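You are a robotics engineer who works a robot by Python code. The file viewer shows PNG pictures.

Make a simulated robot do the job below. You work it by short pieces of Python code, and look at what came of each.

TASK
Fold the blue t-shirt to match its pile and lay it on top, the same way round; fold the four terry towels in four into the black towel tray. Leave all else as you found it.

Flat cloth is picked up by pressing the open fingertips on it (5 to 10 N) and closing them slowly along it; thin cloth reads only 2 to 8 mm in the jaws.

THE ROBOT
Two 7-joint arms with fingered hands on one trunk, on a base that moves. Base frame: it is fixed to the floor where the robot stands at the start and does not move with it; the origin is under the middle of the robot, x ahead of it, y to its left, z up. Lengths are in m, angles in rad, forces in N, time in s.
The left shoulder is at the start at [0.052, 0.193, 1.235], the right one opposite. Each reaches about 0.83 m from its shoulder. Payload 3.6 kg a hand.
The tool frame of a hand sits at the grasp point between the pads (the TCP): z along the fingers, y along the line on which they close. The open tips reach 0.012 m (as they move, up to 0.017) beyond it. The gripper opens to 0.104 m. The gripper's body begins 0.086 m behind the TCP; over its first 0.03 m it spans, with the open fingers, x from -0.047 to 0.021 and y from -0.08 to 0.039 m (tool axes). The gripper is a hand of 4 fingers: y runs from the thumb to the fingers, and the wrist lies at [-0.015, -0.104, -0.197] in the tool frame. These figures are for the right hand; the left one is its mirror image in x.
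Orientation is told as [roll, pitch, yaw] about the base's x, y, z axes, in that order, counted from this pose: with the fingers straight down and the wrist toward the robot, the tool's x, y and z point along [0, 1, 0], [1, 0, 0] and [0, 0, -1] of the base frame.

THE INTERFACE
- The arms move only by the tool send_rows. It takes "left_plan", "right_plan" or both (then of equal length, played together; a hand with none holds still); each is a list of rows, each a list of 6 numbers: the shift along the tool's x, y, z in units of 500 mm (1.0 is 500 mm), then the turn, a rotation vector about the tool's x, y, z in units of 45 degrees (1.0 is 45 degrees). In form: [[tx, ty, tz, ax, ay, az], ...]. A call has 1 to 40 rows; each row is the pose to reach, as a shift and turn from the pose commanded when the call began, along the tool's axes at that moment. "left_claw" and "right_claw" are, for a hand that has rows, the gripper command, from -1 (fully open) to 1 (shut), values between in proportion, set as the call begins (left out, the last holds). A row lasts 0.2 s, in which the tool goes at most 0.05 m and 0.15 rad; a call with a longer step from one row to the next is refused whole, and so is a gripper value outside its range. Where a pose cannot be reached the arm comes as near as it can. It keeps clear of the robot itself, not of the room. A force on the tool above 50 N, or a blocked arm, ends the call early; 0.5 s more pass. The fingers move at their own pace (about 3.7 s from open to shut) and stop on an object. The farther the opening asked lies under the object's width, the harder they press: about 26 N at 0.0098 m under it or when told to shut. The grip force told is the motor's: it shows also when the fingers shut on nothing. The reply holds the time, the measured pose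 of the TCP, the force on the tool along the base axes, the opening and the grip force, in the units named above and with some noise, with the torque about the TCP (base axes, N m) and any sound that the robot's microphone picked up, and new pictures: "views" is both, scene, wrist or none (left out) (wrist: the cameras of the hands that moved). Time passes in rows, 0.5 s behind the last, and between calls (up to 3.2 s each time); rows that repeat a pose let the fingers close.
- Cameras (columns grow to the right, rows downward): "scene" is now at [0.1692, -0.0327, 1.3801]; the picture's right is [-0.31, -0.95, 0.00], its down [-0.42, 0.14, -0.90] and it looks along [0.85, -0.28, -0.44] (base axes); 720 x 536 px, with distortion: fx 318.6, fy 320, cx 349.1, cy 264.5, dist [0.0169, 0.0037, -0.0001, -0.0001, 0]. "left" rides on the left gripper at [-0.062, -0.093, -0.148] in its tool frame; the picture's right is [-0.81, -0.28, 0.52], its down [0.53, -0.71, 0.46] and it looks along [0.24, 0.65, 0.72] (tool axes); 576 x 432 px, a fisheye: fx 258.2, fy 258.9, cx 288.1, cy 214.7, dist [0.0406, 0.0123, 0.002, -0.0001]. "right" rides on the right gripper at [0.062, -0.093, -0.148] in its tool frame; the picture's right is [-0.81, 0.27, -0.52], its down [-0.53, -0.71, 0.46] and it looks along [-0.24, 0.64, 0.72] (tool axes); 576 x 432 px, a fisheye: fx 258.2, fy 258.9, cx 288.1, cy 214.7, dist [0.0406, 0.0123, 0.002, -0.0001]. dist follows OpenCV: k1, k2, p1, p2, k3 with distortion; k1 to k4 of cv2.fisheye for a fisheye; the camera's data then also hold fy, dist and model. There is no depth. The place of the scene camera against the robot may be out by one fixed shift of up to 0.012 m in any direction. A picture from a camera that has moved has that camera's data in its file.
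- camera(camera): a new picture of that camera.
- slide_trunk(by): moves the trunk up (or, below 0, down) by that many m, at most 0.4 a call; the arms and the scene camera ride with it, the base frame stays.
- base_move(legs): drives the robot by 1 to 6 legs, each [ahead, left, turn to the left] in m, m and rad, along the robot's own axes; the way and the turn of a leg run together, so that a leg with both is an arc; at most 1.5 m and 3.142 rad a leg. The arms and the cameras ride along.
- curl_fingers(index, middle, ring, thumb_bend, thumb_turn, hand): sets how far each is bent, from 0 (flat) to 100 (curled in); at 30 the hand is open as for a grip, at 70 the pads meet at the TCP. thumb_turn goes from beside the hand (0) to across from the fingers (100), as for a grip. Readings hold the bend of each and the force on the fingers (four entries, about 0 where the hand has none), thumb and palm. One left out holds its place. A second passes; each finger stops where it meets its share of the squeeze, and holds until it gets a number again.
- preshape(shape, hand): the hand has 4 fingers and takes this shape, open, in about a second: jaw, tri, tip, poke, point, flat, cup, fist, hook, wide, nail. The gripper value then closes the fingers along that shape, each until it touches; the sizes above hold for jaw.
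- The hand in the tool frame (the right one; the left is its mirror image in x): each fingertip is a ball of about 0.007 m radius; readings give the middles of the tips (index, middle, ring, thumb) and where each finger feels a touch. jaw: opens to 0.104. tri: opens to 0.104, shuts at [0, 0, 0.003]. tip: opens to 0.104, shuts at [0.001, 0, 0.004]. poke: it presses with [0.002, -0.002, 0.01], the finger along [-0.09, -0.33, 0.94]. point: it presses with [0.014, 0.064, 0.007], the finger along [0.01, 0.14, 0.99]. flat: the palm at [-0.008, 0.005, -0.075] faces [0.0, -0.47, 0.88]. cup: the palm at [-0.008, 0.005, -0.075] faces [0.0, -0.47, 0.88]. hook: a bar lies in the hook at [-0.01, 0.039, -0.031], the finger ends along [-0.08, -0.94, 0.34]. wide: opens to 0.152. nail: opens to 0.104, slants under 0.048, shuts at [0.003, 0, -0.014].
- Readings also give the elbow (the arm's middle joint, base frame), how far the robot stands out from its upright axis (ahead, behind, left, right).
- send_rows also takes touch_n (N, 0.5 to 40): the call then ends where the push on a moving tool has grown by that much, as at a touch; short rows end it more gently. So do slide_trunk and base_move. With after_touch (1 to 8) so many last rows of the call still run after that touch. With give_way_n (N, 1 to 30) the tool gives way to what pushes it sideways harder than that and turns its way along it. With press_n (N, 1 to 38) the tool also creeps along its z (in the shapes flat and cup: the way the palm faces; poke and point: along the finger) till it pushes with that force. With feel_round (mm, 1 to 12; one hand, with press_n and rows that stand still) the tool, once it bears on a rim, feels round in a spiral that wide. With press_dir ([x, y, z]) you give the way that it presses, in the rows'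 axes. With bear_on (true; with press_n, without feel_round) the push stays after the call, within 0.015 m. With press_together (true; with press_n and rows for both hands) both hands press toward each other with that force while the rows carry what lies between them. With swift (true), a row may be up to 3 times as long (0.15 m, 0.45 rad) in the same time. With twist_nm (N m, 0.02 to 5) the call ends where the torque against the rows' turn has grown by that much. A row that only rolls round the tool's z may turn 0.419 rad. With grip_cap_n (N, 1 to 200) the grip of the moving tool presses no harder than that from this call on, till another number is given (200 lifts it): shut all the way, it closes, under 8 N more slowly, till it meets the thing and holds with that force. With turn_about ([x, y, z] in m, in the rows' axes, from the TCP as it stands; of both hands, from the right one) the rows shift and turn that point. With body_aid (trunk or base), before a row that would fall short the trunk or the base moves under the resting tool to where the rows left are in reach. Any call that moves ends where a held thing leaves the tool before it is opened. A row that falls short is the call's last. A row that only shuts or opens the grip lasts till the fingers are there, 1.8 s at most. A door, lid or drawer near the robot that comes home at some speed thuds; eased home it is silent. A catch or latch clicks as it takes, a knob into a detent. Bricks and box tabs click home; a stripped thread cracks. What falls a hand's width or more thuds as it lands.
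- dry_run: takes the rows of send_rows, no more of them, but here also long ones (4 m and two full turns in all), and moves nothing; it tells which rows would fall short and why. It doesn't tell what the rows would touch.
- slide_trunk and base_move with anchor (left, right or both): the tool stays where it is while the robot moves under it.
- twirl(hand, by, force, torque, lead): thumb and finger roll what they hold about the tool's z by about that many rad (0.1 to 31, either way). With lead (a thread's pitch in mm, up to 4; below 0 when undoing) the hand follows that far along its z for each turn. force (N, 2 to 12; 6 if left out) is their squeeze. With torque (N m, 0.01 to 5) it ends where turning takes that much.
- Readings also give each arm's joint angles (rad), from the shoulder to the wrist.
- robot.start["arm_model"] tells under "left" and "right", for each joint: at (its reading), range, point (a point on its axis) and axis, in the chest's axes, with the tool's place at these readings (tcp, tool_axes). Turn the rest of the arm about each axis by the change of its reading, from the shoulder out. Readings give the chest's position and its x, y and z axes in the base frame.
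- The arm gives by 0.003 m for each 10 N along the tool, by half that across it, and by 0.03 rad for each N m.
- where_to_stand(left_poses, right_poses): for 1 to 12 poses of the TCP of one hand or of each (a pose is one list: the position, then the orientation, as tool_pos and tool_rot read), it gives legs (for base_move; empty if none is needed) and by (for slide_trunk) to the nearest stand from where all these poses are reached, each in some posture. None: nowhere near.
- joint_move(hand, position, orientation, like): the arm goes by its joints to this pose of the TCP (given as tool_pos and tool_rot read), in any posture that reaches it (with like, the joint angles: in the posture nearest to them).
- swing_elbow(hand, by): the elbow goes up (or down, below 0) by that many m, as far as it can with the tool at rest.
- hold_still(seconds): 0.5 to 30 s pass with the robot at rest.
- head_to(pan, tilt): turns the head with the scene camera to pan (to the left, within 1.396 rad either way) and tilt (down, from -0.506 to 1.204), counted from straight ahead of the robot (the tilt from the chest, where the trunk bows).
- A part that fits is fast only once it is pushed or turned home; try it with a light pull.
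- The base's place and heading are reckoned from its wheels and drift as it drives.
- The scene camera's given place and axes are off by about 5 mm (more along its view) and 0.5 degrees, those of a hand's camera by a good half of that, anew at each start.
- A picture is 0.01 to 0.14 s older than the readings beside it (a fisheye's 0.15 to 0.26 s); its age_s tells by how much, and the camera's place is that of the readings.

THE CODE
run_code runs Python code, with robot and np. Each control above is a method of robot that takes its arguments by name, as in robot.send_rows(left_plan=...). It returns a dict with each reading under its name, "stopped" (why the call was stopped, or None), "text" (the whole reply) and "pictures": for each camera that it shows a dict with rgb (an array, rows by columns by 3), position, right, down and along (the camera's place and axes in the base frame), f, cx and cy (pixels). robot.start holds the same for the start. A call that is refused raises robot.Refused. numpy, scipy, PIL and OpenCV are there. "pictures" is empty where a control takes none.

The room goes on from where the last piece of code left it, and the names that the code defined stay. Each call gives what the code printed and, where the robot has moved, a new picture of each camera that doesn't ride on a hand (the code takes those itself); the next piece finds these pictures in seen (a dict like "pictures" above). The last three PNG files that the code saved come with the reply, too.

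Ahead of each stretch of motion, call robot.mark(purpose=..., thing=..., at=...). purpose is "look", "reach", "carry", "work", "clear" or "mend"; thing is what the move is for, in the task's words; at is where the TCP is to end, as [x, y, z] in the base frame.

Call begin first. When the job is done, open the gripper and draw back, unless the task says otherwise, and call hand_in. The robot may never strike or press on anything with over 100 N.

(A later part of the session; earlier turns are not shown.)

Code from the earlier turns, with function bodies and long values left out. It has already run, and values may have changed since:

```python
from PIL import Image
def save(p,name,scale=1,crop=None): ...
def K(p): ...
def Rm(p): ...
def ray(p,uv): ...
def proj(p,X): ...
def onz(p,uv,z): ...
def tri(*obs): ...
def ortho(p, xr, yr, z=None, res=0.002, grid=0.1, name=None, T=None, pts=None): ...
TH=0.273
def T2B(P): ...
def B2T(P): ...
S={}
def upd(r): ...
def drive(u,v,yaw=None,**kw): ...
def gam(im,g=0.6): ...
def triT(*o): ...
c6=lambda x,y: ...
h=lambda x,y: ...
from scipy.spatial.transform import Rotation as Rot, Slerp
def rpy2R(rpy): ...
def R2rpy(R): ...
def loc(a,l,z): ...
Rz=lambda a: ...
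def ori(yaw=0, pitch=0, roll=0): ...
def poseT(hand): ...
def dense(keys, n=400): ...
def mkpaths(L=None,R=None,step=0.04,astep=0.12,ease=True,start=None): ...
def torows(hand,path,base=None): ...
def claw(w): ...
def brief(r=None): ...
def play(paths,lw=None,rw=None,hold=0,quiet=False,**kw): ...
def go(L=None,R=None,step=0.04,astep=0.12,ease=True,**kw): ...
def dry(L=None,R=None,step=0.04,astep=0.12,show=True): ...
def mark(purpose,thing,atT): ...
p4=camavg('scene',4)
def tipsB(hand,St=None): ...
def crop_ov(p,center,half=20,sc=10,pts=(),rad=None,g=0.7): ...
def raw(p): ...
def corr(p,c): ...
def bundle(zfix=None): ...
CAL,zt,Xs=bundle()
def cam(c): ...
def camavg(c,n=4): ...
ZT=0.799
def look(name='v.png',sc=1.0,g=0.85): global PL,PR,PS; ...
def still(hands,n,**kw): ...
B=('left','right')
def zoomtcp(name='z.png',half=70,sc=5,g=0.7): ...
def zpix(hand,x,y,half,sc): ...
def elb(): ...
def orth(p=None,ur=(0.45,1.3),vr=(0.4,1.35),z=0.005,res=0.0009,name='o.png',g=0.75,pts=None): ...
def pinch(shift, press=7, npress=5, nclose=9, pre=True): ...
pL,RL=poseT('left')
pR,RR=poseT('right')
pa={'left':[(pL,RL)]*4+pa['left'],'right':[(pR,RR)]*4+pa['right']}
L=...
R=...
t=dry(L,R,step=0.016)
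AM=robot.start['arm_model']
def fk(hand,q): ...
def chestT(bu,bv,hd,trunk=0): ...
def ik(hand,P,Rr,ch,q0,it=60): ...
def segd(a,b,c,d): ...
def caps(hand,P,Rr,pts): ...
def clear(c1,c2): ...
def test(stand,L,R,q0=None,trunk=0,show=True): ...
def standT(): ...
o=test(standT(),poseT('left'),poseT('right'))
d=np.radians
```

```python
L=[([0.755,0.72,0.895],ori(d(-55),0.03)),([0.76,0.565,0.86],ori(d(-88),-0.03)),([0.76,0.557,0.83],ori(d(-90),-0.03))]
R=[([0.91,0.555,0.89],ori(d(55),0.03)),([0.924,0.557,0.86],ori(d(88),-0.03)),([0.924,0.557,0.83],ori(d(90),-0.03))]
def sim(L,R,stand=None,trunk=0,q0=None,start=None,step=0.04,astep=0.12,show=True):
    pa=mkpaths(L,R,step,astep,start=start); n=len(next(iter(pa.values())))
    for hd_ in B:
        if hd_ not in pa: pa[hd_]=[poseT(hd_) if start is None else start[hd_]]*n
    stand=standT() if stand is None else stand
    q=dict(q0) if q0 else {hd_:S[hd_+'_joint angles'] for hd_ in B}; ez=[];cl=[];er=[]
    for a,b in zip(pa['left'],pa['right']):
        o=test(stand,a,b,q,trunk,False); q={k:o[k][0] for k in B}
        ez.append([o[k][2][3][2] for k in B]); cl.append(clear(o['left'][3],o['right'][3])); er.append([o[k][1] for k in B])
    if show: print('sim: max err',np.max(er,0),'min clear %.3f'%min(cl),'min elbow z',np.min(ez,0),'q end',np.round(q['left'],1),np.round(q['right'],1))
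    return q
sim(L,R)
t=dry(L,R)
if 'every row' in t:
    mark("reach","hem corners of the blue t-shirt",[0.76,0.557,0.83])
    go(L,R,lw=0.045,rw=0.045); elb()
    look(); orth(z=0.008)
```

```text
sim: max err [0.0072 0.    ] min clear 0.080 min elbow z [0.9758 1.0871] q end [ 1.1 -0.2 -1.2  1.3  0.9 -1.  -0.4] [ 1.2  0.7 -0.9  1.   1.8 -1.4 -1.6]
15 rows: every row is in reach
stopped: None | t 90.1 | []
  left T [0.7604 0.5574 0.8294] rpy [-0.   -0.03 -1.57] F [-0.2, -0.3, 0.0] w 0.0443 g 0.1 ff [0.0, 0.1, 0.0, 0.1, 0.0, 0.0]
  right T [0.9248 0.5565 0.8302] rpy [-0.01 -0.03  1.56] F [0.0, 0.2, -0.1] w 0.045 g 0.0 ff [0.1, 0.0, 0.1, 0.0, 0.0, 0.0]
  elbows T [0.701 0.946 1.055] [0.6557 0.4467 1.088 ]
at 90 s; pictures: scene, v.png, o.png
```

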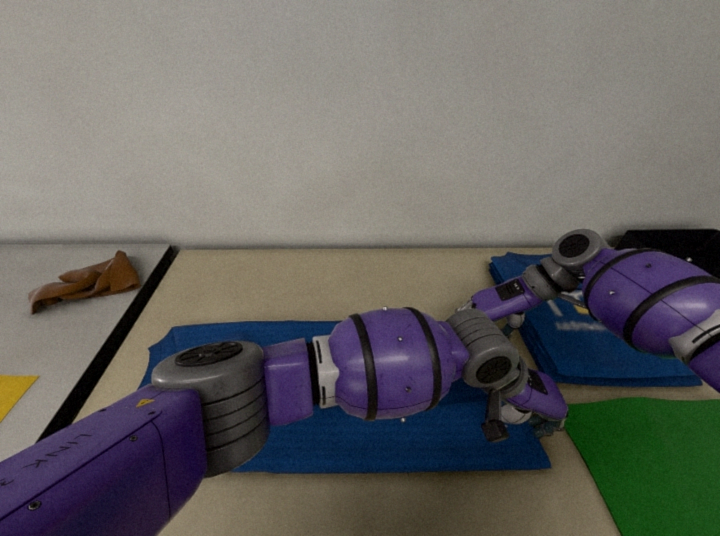

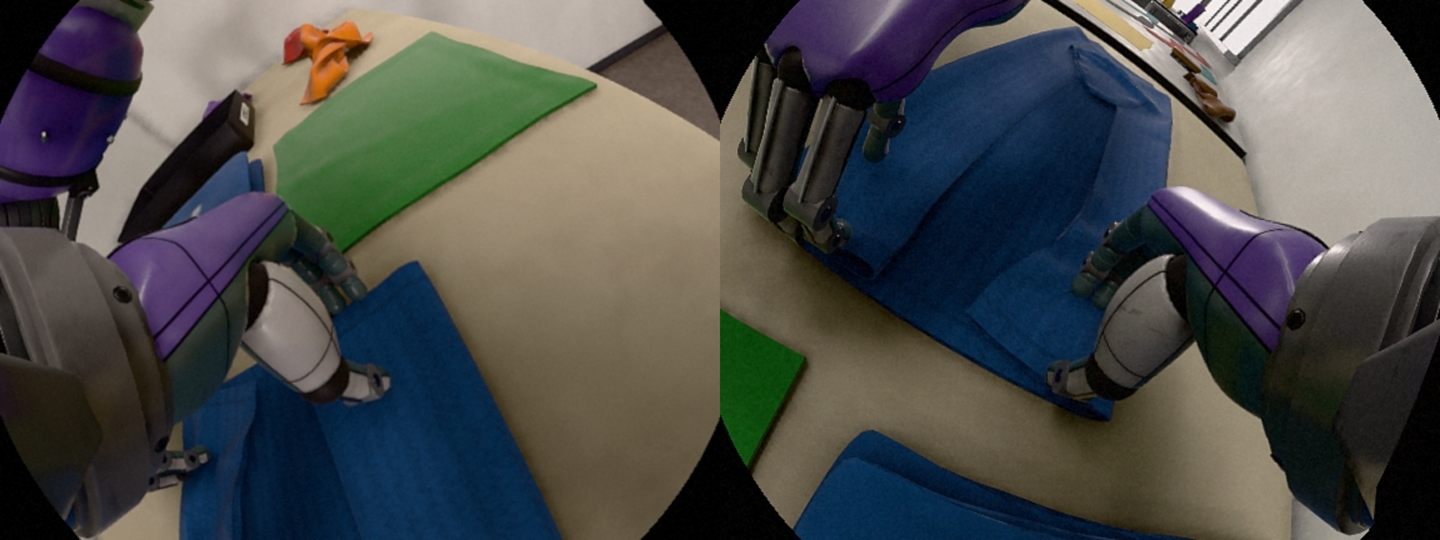

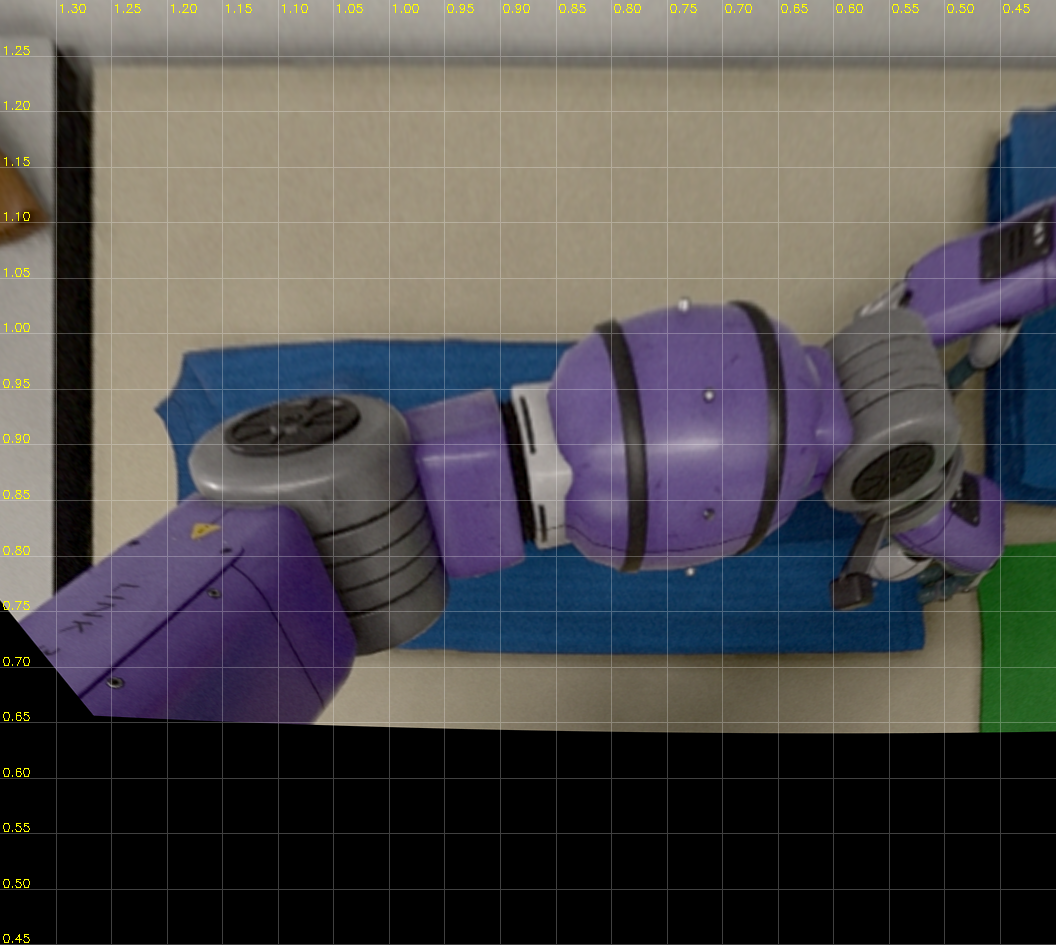

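```python
tp=np.r_[B2T(tipsB('left')),B2T(tipsB('right'))]
a=orth(PL,(0.68,1.03),(0.44,0.74),z=0.008,res=0.0005,name=None,g=0.6,pts=tp)
b=orth(PR,(0.68,1.03),(0.44,0.74),z=0.008,res=0.0005,name=None,g=0.6,pts=tp)
Image.fromarray(np.hstack([a,b])).save('o.png')
```

```text
at 90 s; pictures: o.png
```

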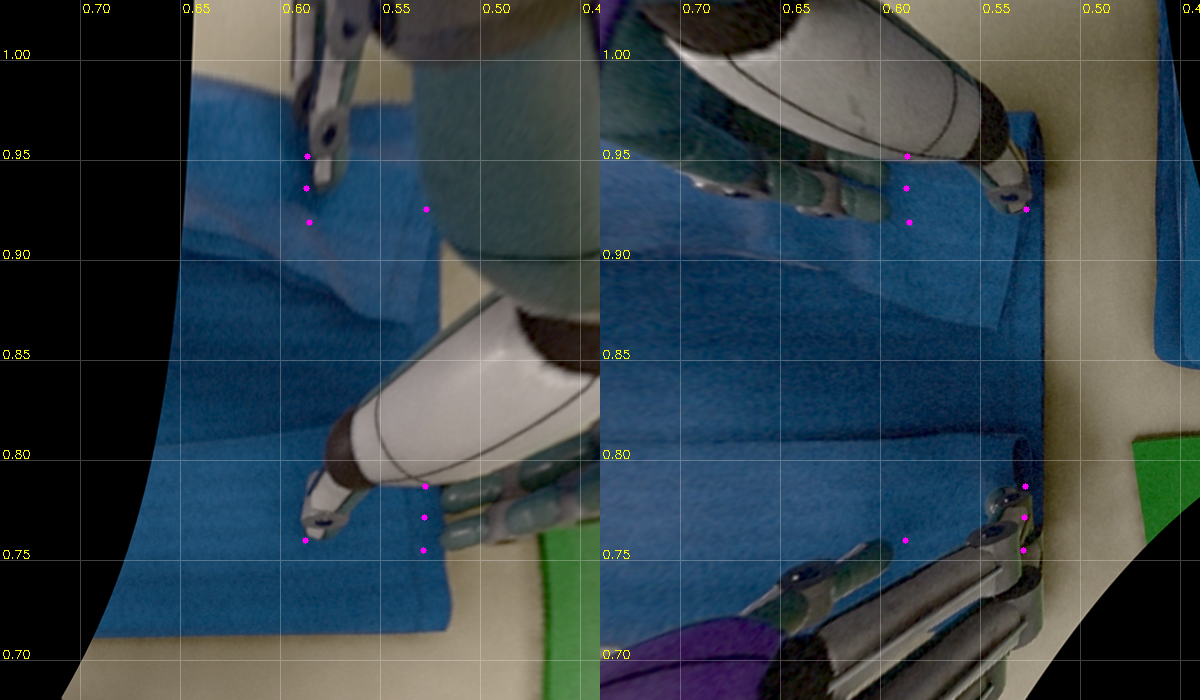

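```python
mark("reach","hem corners of the blue t-shirt",[0.76,0.563,0.816])
go([[0.76,0.558,0.822]],[[0.925,0.560,0.822]],step=0.012,quiet=True)
pinch({'left':[0,0.006,0],'right':[0,0.006,0]},nclose=11,press=7.5)
print(S['left_fingertips'],S['right_fingertips'])
mark("work","fold the blue t-shirt in half, hem to shoulders",[0.76,1.13,0.85])
go([[0.76,0.572,0.84],[0.76,0.59,0.87]],[[0.925,0.574,0.84],[0.925,0.592,0.87]],step=0.015)
look(); zoomtcp(half=100,sc=3.5,g=0.55)
```

```text
stopped: None | t 91.7 | []
  left T [0.759  0.5571 0.8158] rpy [-0.   -0.03 -1.57] F [0.4, 0.8, 6.9] w 0.0446 g 0.0 ff [0.1, 0.0, 0.0, 0.0, 0.0, 0.0]
  right T [0.9251 0.5606 0.8166] rpy [-0.01 -0.03  1.56] F [-0.6, -0.4, 10.0] w 0.0443 g 0.0 ff [0.0, 0.1, 0.0, 0.0, 0.0, 0.0]
stopped: None | t 96.4 | []
  left T [0.7586 0.5611 0.8166] rpy [-0.   -0.04 -1.57] F [0.8, -2.0, 7.5] w 0.0 g 26.2 ff [0.1, 0.1, 0.0, 0.1, 0.1, 0.0]
  right T [0.9254 0.5658 0.8165] rpy [-0.01 -0.03  1.56] F [0.1, -1.9, 8.0] w 0.0 g 26.2 ff [0.0, 0.0, 0.0, 0.0, 0.0, 0.0]
[[-0.0068, 0.0007, 0.0032], [0.0123, 0.0026, 0.0029], [0.0279, 0.0009, -0.0002], [0.0008, -0.0148, 0.0018]] [[0.0057, 0.0028, 0.0039], [-0.0103, 0.0031, 0.0041], [-0.027, -0.0001, 0.0011], [-0.0003, -0.0129, 0.0027]]
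stopped: None | t 98.1 | []
  left T [0.7614 0.5927 0.8657] rpy [-0.01 -0.03 -1.57] F [0.3, -0.3, -0.4] w 0.0 g 25.8 ff [0.0, 0.0, 0.0, 0.0, 0.1, 0.0]
  right T [0.9247 0.5924 0.8668] rpy [-0.01 -0.03  1.56] F [0.4, 0.1, -0.3] w 0.0 g 26.0 ff [0.0, 0.0, 0.1, 0.0, 0.0, 0.0]
at 99 s; pictures: scene, v.png, z.png
```

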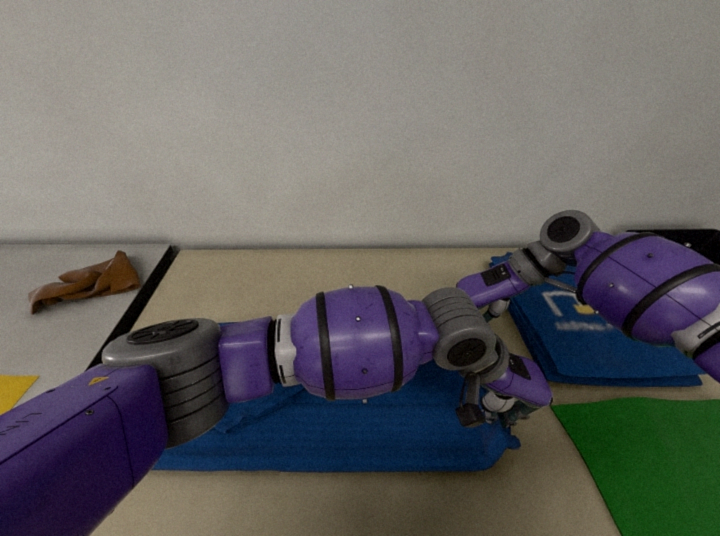

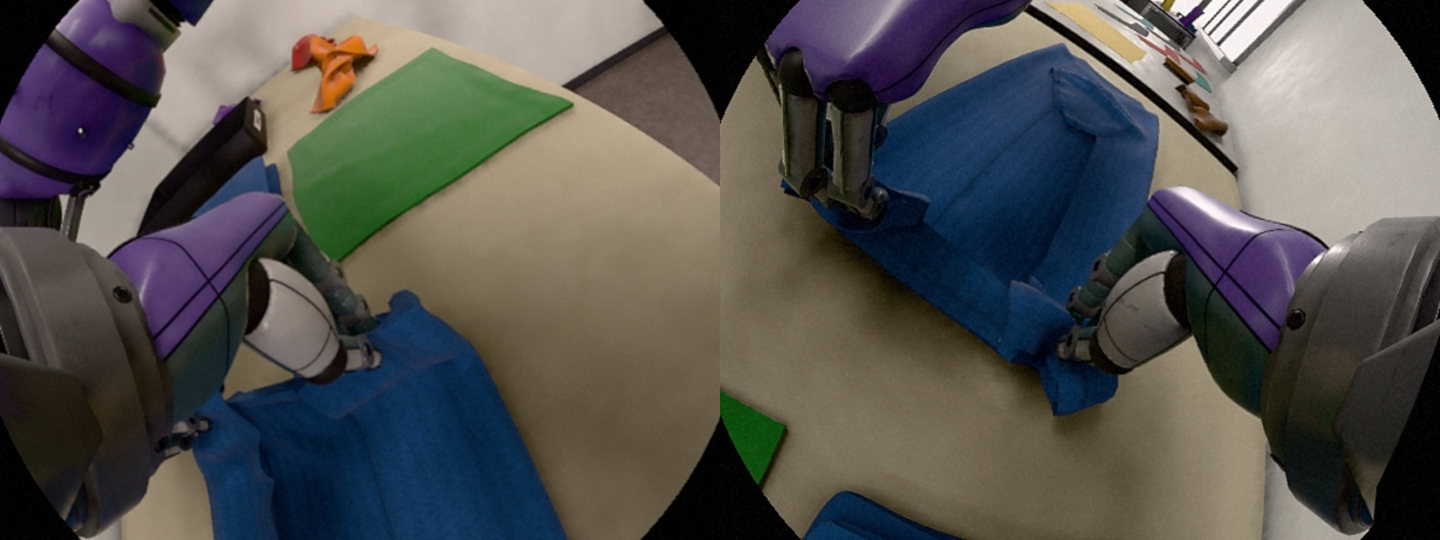

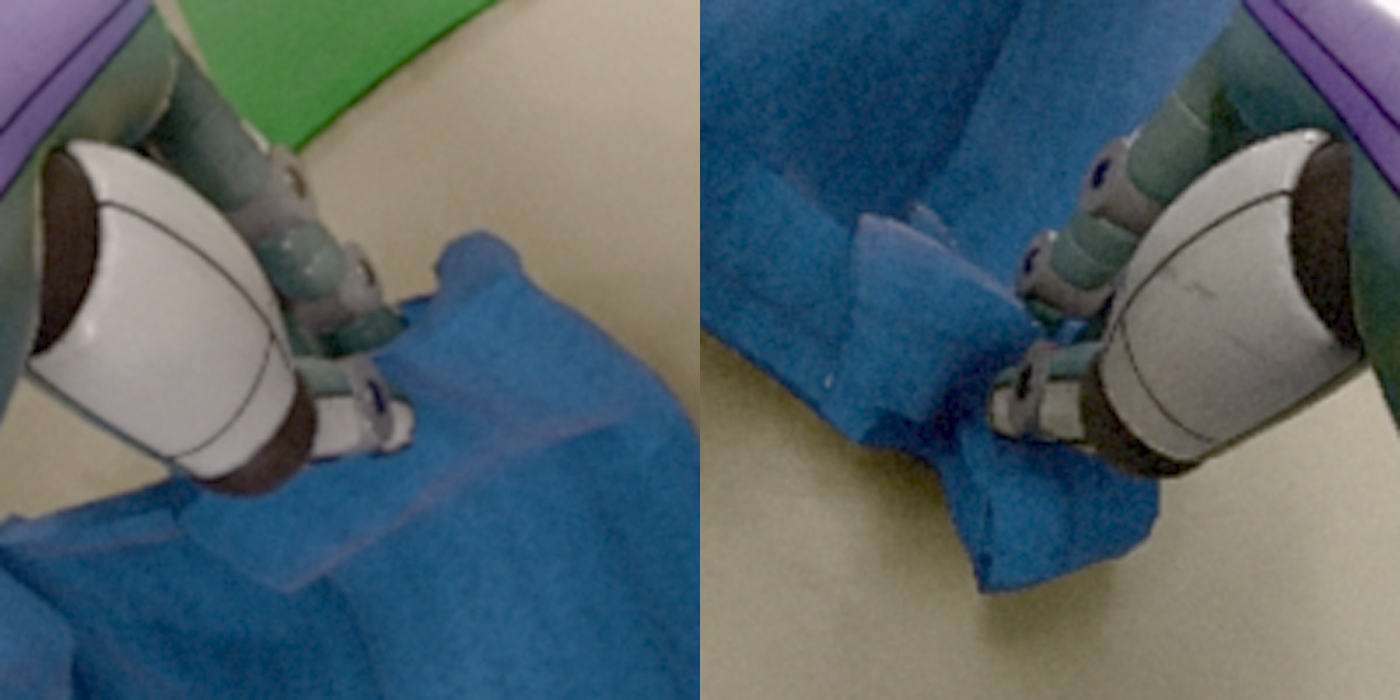

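```python
L=[([0.76,0.635,0.93],ori(d(-90),-0.08)),([0.76,0.70,0.985],ori(d(-90),-0.15))]
R=[([0.925,0.635,0.93],ori(d(90),0.05)),([0.925,0.70,0.985],ori(d(90),0.12))]
t=dry(L,R,step=0.025)
if 'every row' in t:
    go(L,R,step=0.025); elb()
    u,v,hd_=standT()
    r=drive(u,v+0.27,yaw=TH+hd_); brief(r)
    upd(robot.head_to(pan=0,tilt=0.92))
    look(); orth(z=0.008)
```

```text
8 rows: every row is in reach
stopped: None | t 100.8 | []
  left T [0.76   0.7002 0.9853] rpy [ 0.   -0.15 -1.58] F [0.2, 0.2, -0.7] w 0.0 g 26.0 ff [0.1, 0.0, 0.1, 0.1, 0.0, 0.0]
  right T [0.9248 0.7003 0.9848] rpy [-0.    0.12  1.57] F [0.3, 0.2, -0.7] w 0.0 g 26.5 ff [0.0, 0.1, 0.0, 0.1, 0.0, 0.1]
  elbows T [0.7249 1.1128 1.107 ] [0.6996 0.4698 1.134 ]
leg [-0.005  0.27   0.   ] stopped stopped in leg 1: the robot was blocked (the scanner: something stands in the base's way); the commanded pose is now the measured one now T [0.4044 0.9741] 0.261
stopped: stopped in leg 1: the robot was blocked (the scanner: something stands in the base's way); the commanded pose is now the measured one | t 106.9 | []
  left T [0.7586 0.8523 0.9851] rpy [ 0.   -0.15 -1.58] F [0.4, 0.2, -0.7] w 0.0 g 25.6 ff [0.0, 0.0, 0.1, 0.0, 0.0, 0.0]
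  right T [0.9232 0.8529 0.9848] rpy [-0.    0.12  1.57] F [0.0, 0.1, -0.5] w 0.0 g 25.9 ff [0.0, 0.1, 0.0, 0.1, 0.0, 0.0]
at 108 s; pictures: scene, v.png, o.png
```

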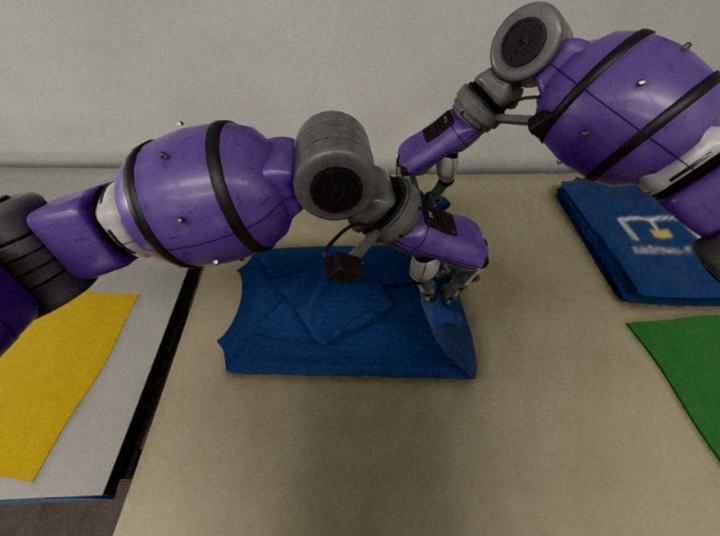

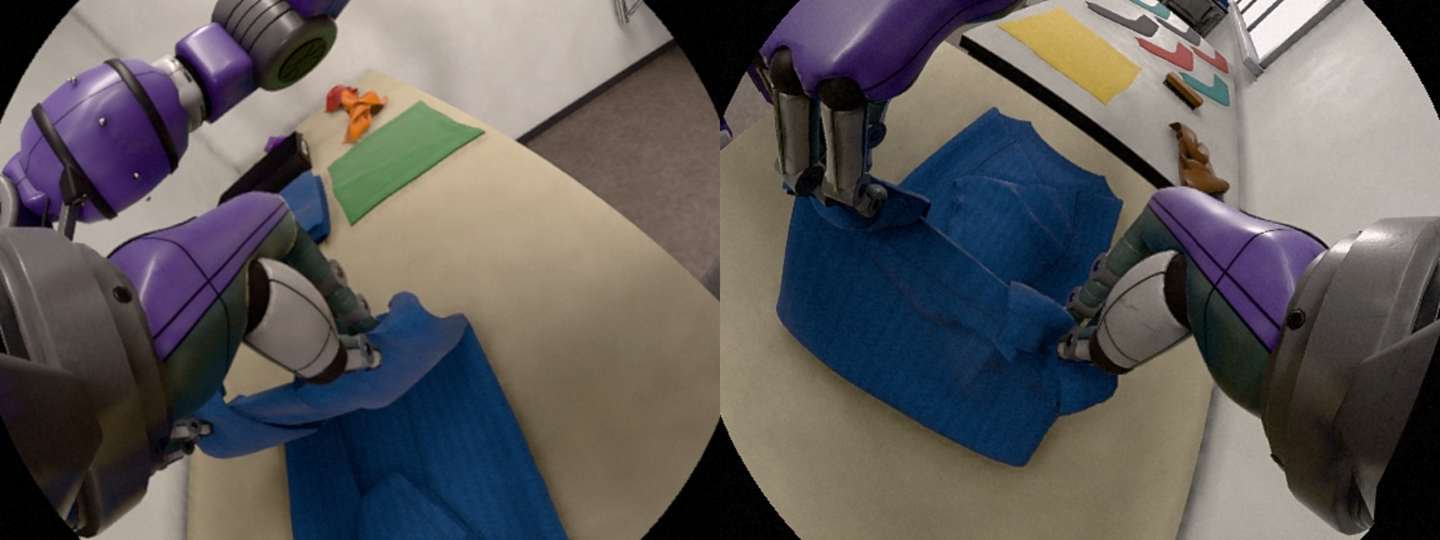

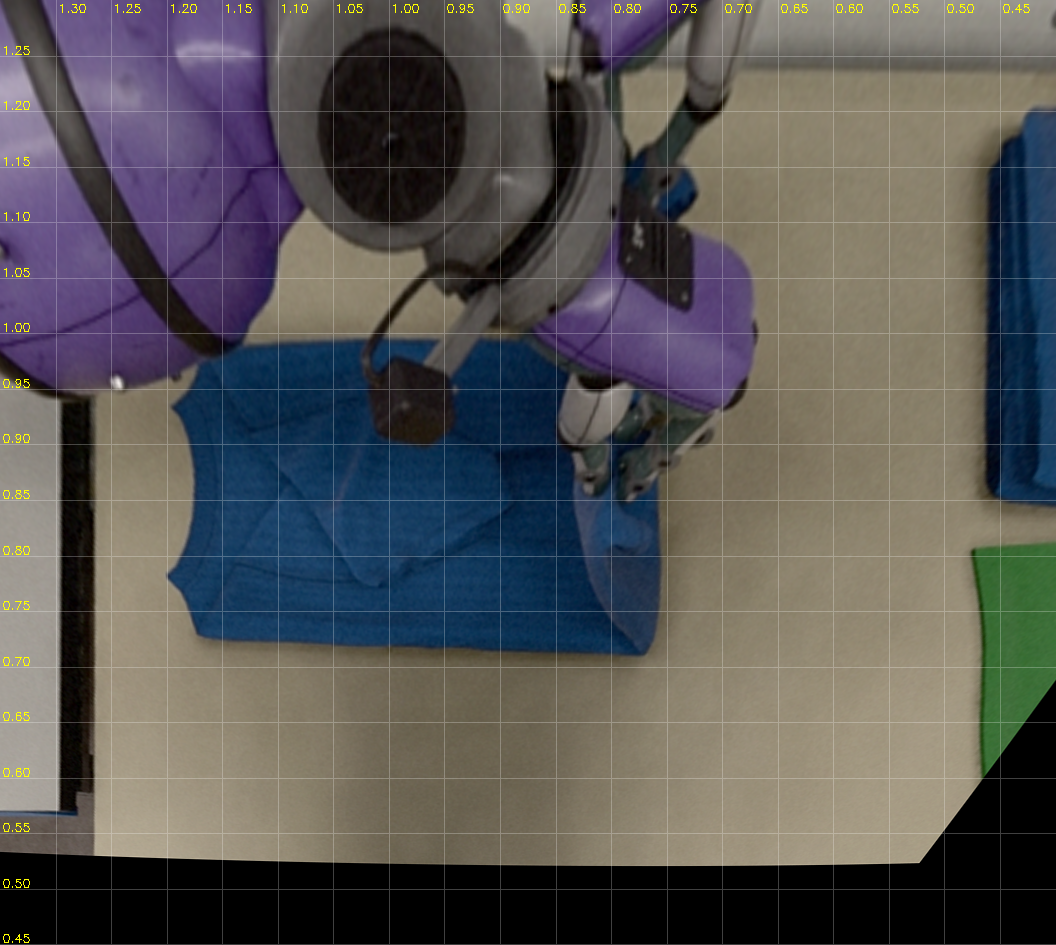

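```python
L=[([0.765,0.96,0.975],ori(d(-90),-0.25)),([0.769,1.055,0.915],ori(d(-90),-0.4)),([0.771,1.096,0.848],ori(d(-90),-0.5))]
R=[([0.928,0.96,0.975],ori(d(90),0.16)),([0.932,1.055,0.915],ori(d(90),0.22)),([0.934,1.10,0.848],ori(d(90),0.25))]
sim(L,R)
t=dry(L,R,step=0.025)
if 'every row' in t:
    go(L,R,step=0.025); elb()
    look(); orth(z=0.012)
```

```text
sim: max err [0.0001 0.0001] min clear 0.080 min elbow z [1.0836 1.1101] q end [ 0.8  1.  -1.   1.7  2.3 -0.9 -1.7] [ 1.5 -0.2 -1.3  0.7  1.3 -1.2 -0.8]
14 rows: every row is in reach
stopped: None | t 111.4 | []
  left T [0.7703 1.096  0.8477] rpy [ 0.   -0.5  -1.57] F [0.3, 0.7, -0.1] w 0.0 g 25.6 ff [0.1, 0.1, 0.0, 0.0, 0.1, 0.0]
  right T [0.9337 1.1007 0.8478] rpy [-0.    0.25  1.57] F [0.1, -0.2, -0.2] w 0.0 g 25.9 ff [0.0, 0.1, 0.0, 0.0, 0.0, 0.1]
  elbows T [0.5535 1.4204 1.076 ] [0.7315 0.8658 1.126 ]
at 114 s; pictures: scene, v.png, o.png
```

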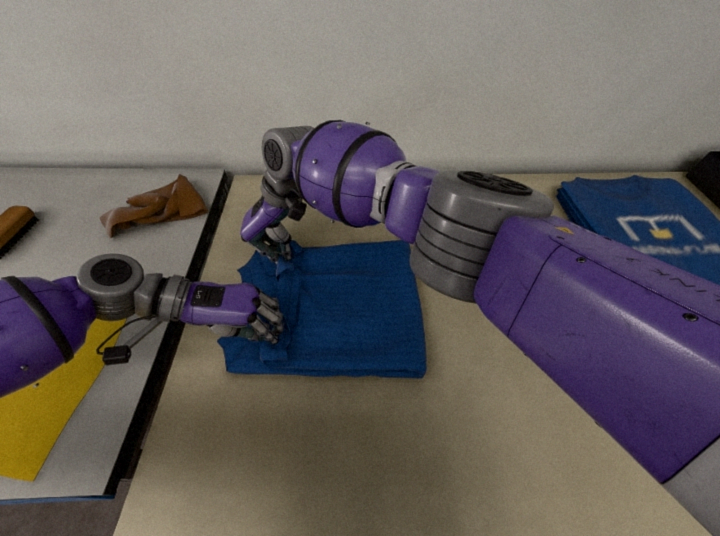

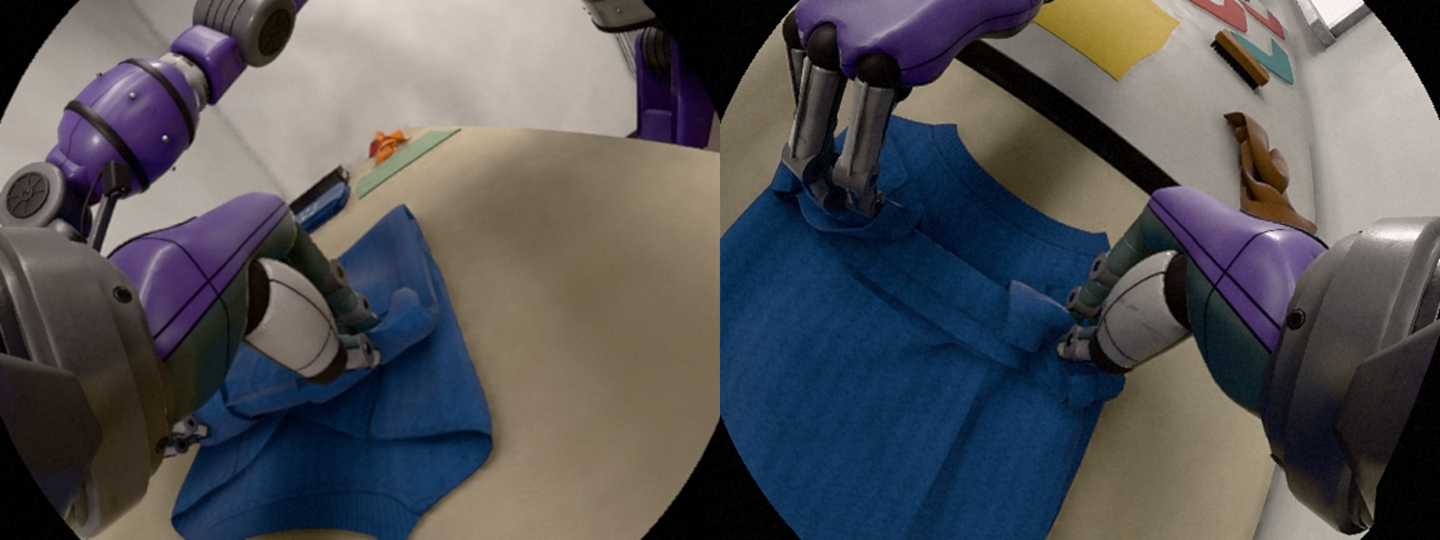

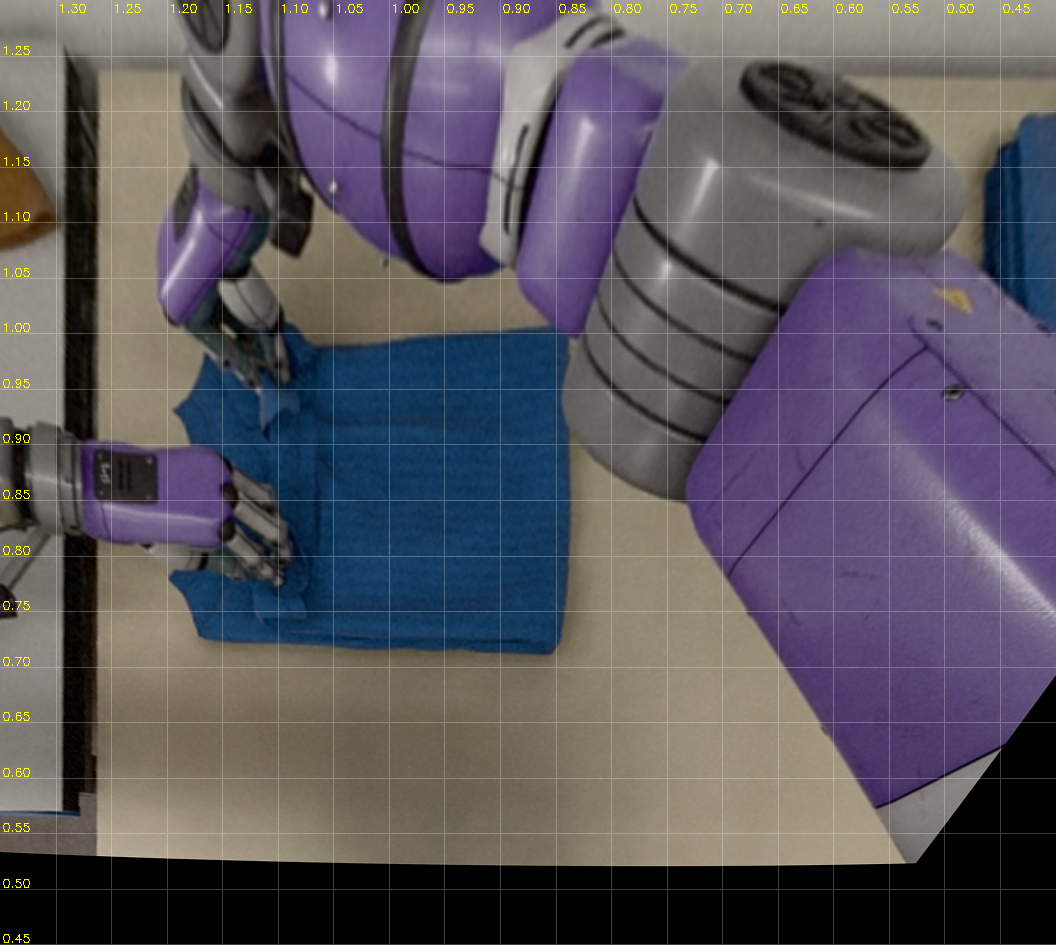

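```python
mark("clear","the blue t-shirt",[0.77,1.08,0.865])
pL,RL=poseT('left');pR,RR=poseT('right')
pa=mkpaths([([0.77,1.098,0.864],ori(d(-90),-0.2)),([0.772,1.078,0.868],ori(d(-90),0.15))],[([0.934,1.098,0.864],ori(d(90),0.08)),([0.932,1.078,0.868],ori(d(90),-0.15))],step=0.012)
pa={'left':[(pL,RL)]*4+pa['left'],'right':[(pR,RR)]*4+pa['right']}
r=play(pa,lw=0.04,rw=0.04); elb()
look(g=0.65); zoomtcp(half=100,sc=3.5,g=0.55); orth(ur=(0.65,1.05),vr=(0.8,1.3),z=0.025,res=0.0005,g=0.55)
```

```text
stopped: None | t 117.0 | []
  left T [0.7727 1.0785 0.8679] rpy [-0.    0.15 -1.57] F [-0.2, -0.8, -0.1] w 0.0392 g 0.1 ff [0.0, 0.0, 0.0, 0.0, 0.0, 0.0]
  right T [0.9319 1.0771 0.8679] rpy [ 0.01 -0.14  1.57] F [0.3, 0.0, -0.3] w 0.0396 g 0.1 ff [0.0, 0.0, 0.1, 0.0, 0.0, 0.0]
  elbows T [0.6323 1.394  1.108 ] [0.7293 0.7616 1.098 ]
at 117 s; pictures: scene, v.png, z.png, o.png
```

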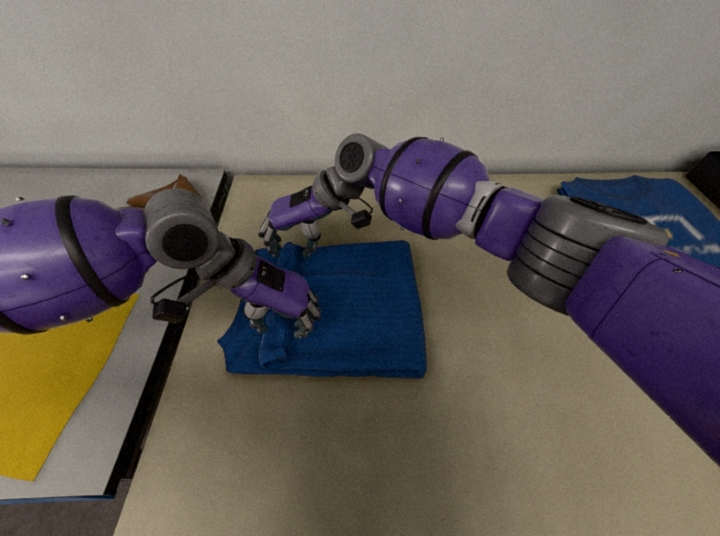

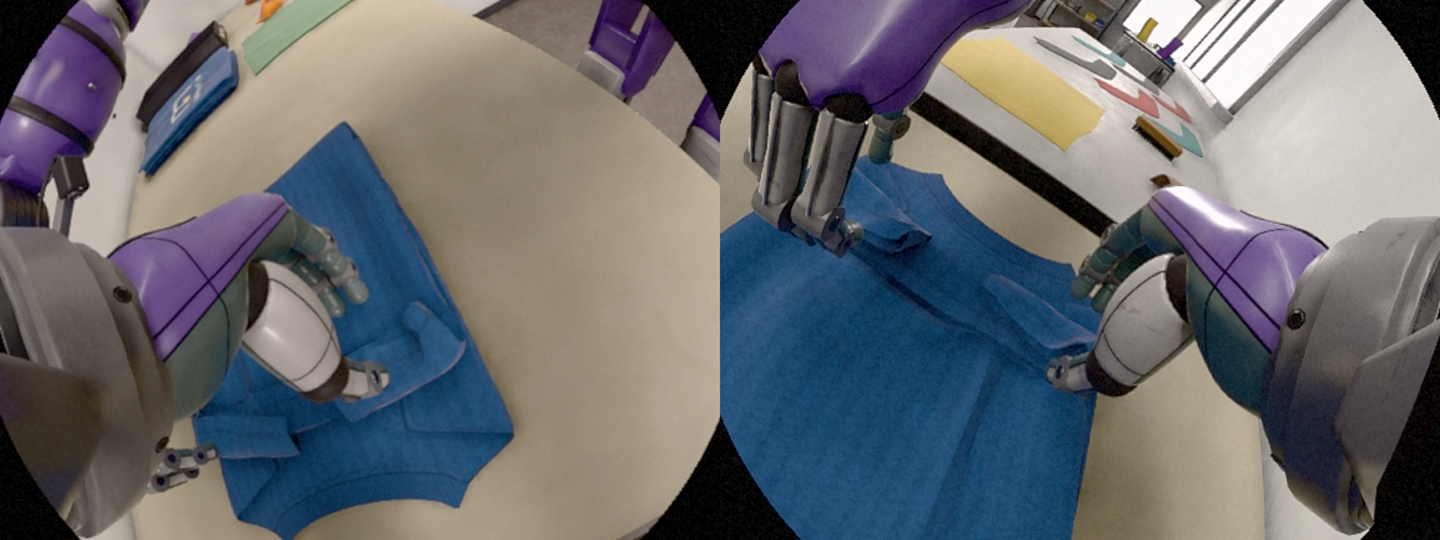

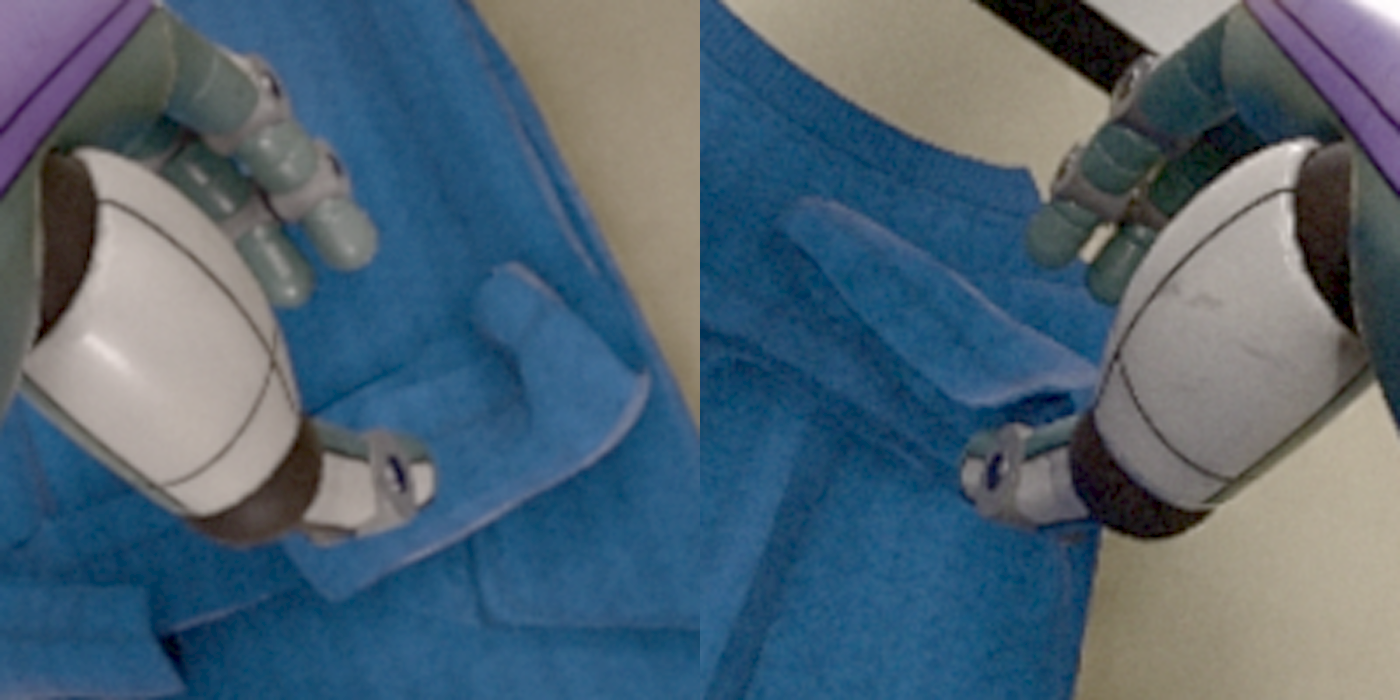

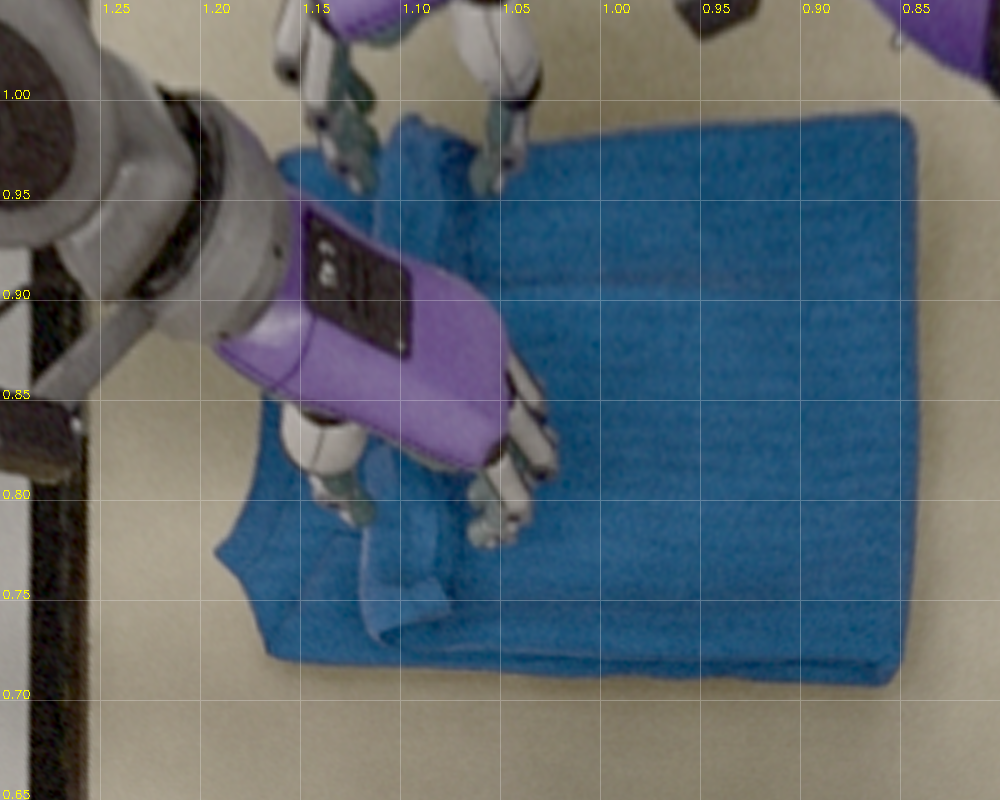

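```python
def opix(x,y,ur,vr,z,res,p=None):
    p=PS if p is None else p
    return proj(p,T2B([ur[1]-y*res,vr[1]-x*res,ZT+z]))[0]
oo=lambda x,y:opix(x,y,(0.65,1.05),(0.8,1.3),0.025,0.0005)
print('crease near corner',triT((PS,oo(380,640)),(PL,zpix('left',648,375,100,3.5))))
print('hem near corner',triT((PS,oo(450,613)),(PL,zpix('left',515,265,100,3.5))))
print('flap corner',triT((PS,oo(372,452)),(PL,zpix('left',333,600,100,3.5)),(PR,(np.array([930-720,238])+0.5)/1.25-0.5)))
print('far flap corner',triT((PL,zpix('left',183,692,100,3.5)),(PR,zpix('right',800,200,100,3.5))))
print('far flap hem corner',triT((PL,zpix('left',148,590,100,3.5)),(PR,zpix('right',785,232,100,3.5))))
print('shoulder',triT((PS,oo(268,655)),(PL,(np.array([513,436])+0.5)/1.25-0.5)))
print('fold corner',triT((PS,oo(893,680)),(PL,(np.array([343,122])+0.5)/1.25-0.5)))
```

```text
crease near corner (array([0.7254, 1.1061, 0.8377]), [[0.2, -0.3], [0.6, 0.0]])
hem near corner (array([0.738 , 1.071 , 0.8419]), [[0.4, -0.9], [2.0, -0.2]])
flap corner (array([0.8239, 1.1151, 0.8208]), [[-0.3, 0.9], [-1.7, 0.1], [0.2, 0.2]])
far flap corner (array([0.8761, 1.1214, 0.818 ]), [[1.9, -2.3], [3.0, -0.8]])
far flap hem corner (array([0.8731, 1.0956, 0.8299]), [[-1.5, 1.8], [-2.7, 0.6]])
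shoulder (array([0.7283, 1.1705, 0.8098]), [[0.6, -0.5], [1.4, 0.5]])
fold corner (array([0.7142, 0.8526, 0.8258]), [[0.3, -3.1], [3.5, -0.8]])
at 117 s; pictures: none, as the robot has not moved
```

```python
mark("work","smooth the hem of the blue t-shirt",[0.768,1.21,0.88])
L=[([0.768,1.072,0.847],ori(d(-90),0.3)),([0.768,1.10,0.843],ori(d(-90),0.3)),([0.768,1.195,0.841],ori(d(-90),0.3)),([0.768,1.21,0.885],ori(d(-90),0.2))]
R=[([0.926,1.072,0.846],ori(d(90),-0.3)),([0.924,1.10,0.842],ori(d(90),-0.3)),([0.92,1.195,0.840],ori(d(88),-0.3)),([0.915,1.205,0.885],ori(d(84),-0.25))]
t=dry(L,R,step=0.014)
if 'every row' in t:
    go(L,R,step=0.014); elb()
    look(g=0.65); orth(ur=(0.65,1.05),vr=(0.8,1.3),z=0.02,res=0.0005,g=0.55)
```

```text
16 rows: every row is in reach
stopped: None | t 120.7 | []
  left T [0.7678 1.2095 0.885 ] rpy [ 0.    0.19 -1.57] F [0.1, -0.9, -0.2] w 0.0392 g 0.0 ff [0.0, 0.1, 0.0, 0.0, 0.0, 0.0]
  right T [0.9152 1.205  0.8852] rpy [-0.01 -0.25  1.47] F [0.2, 0.3, -0.5] w 0.04 g 0.0 ff [0.0, 0.1, 0.0, 0.1, 0.1, 0.0]
  elbows T [0.564  1.4538 1.161 ] [0.7365 0.8354 1.119 ]
at 121 s; pictures: scene, v.png, o.png
```

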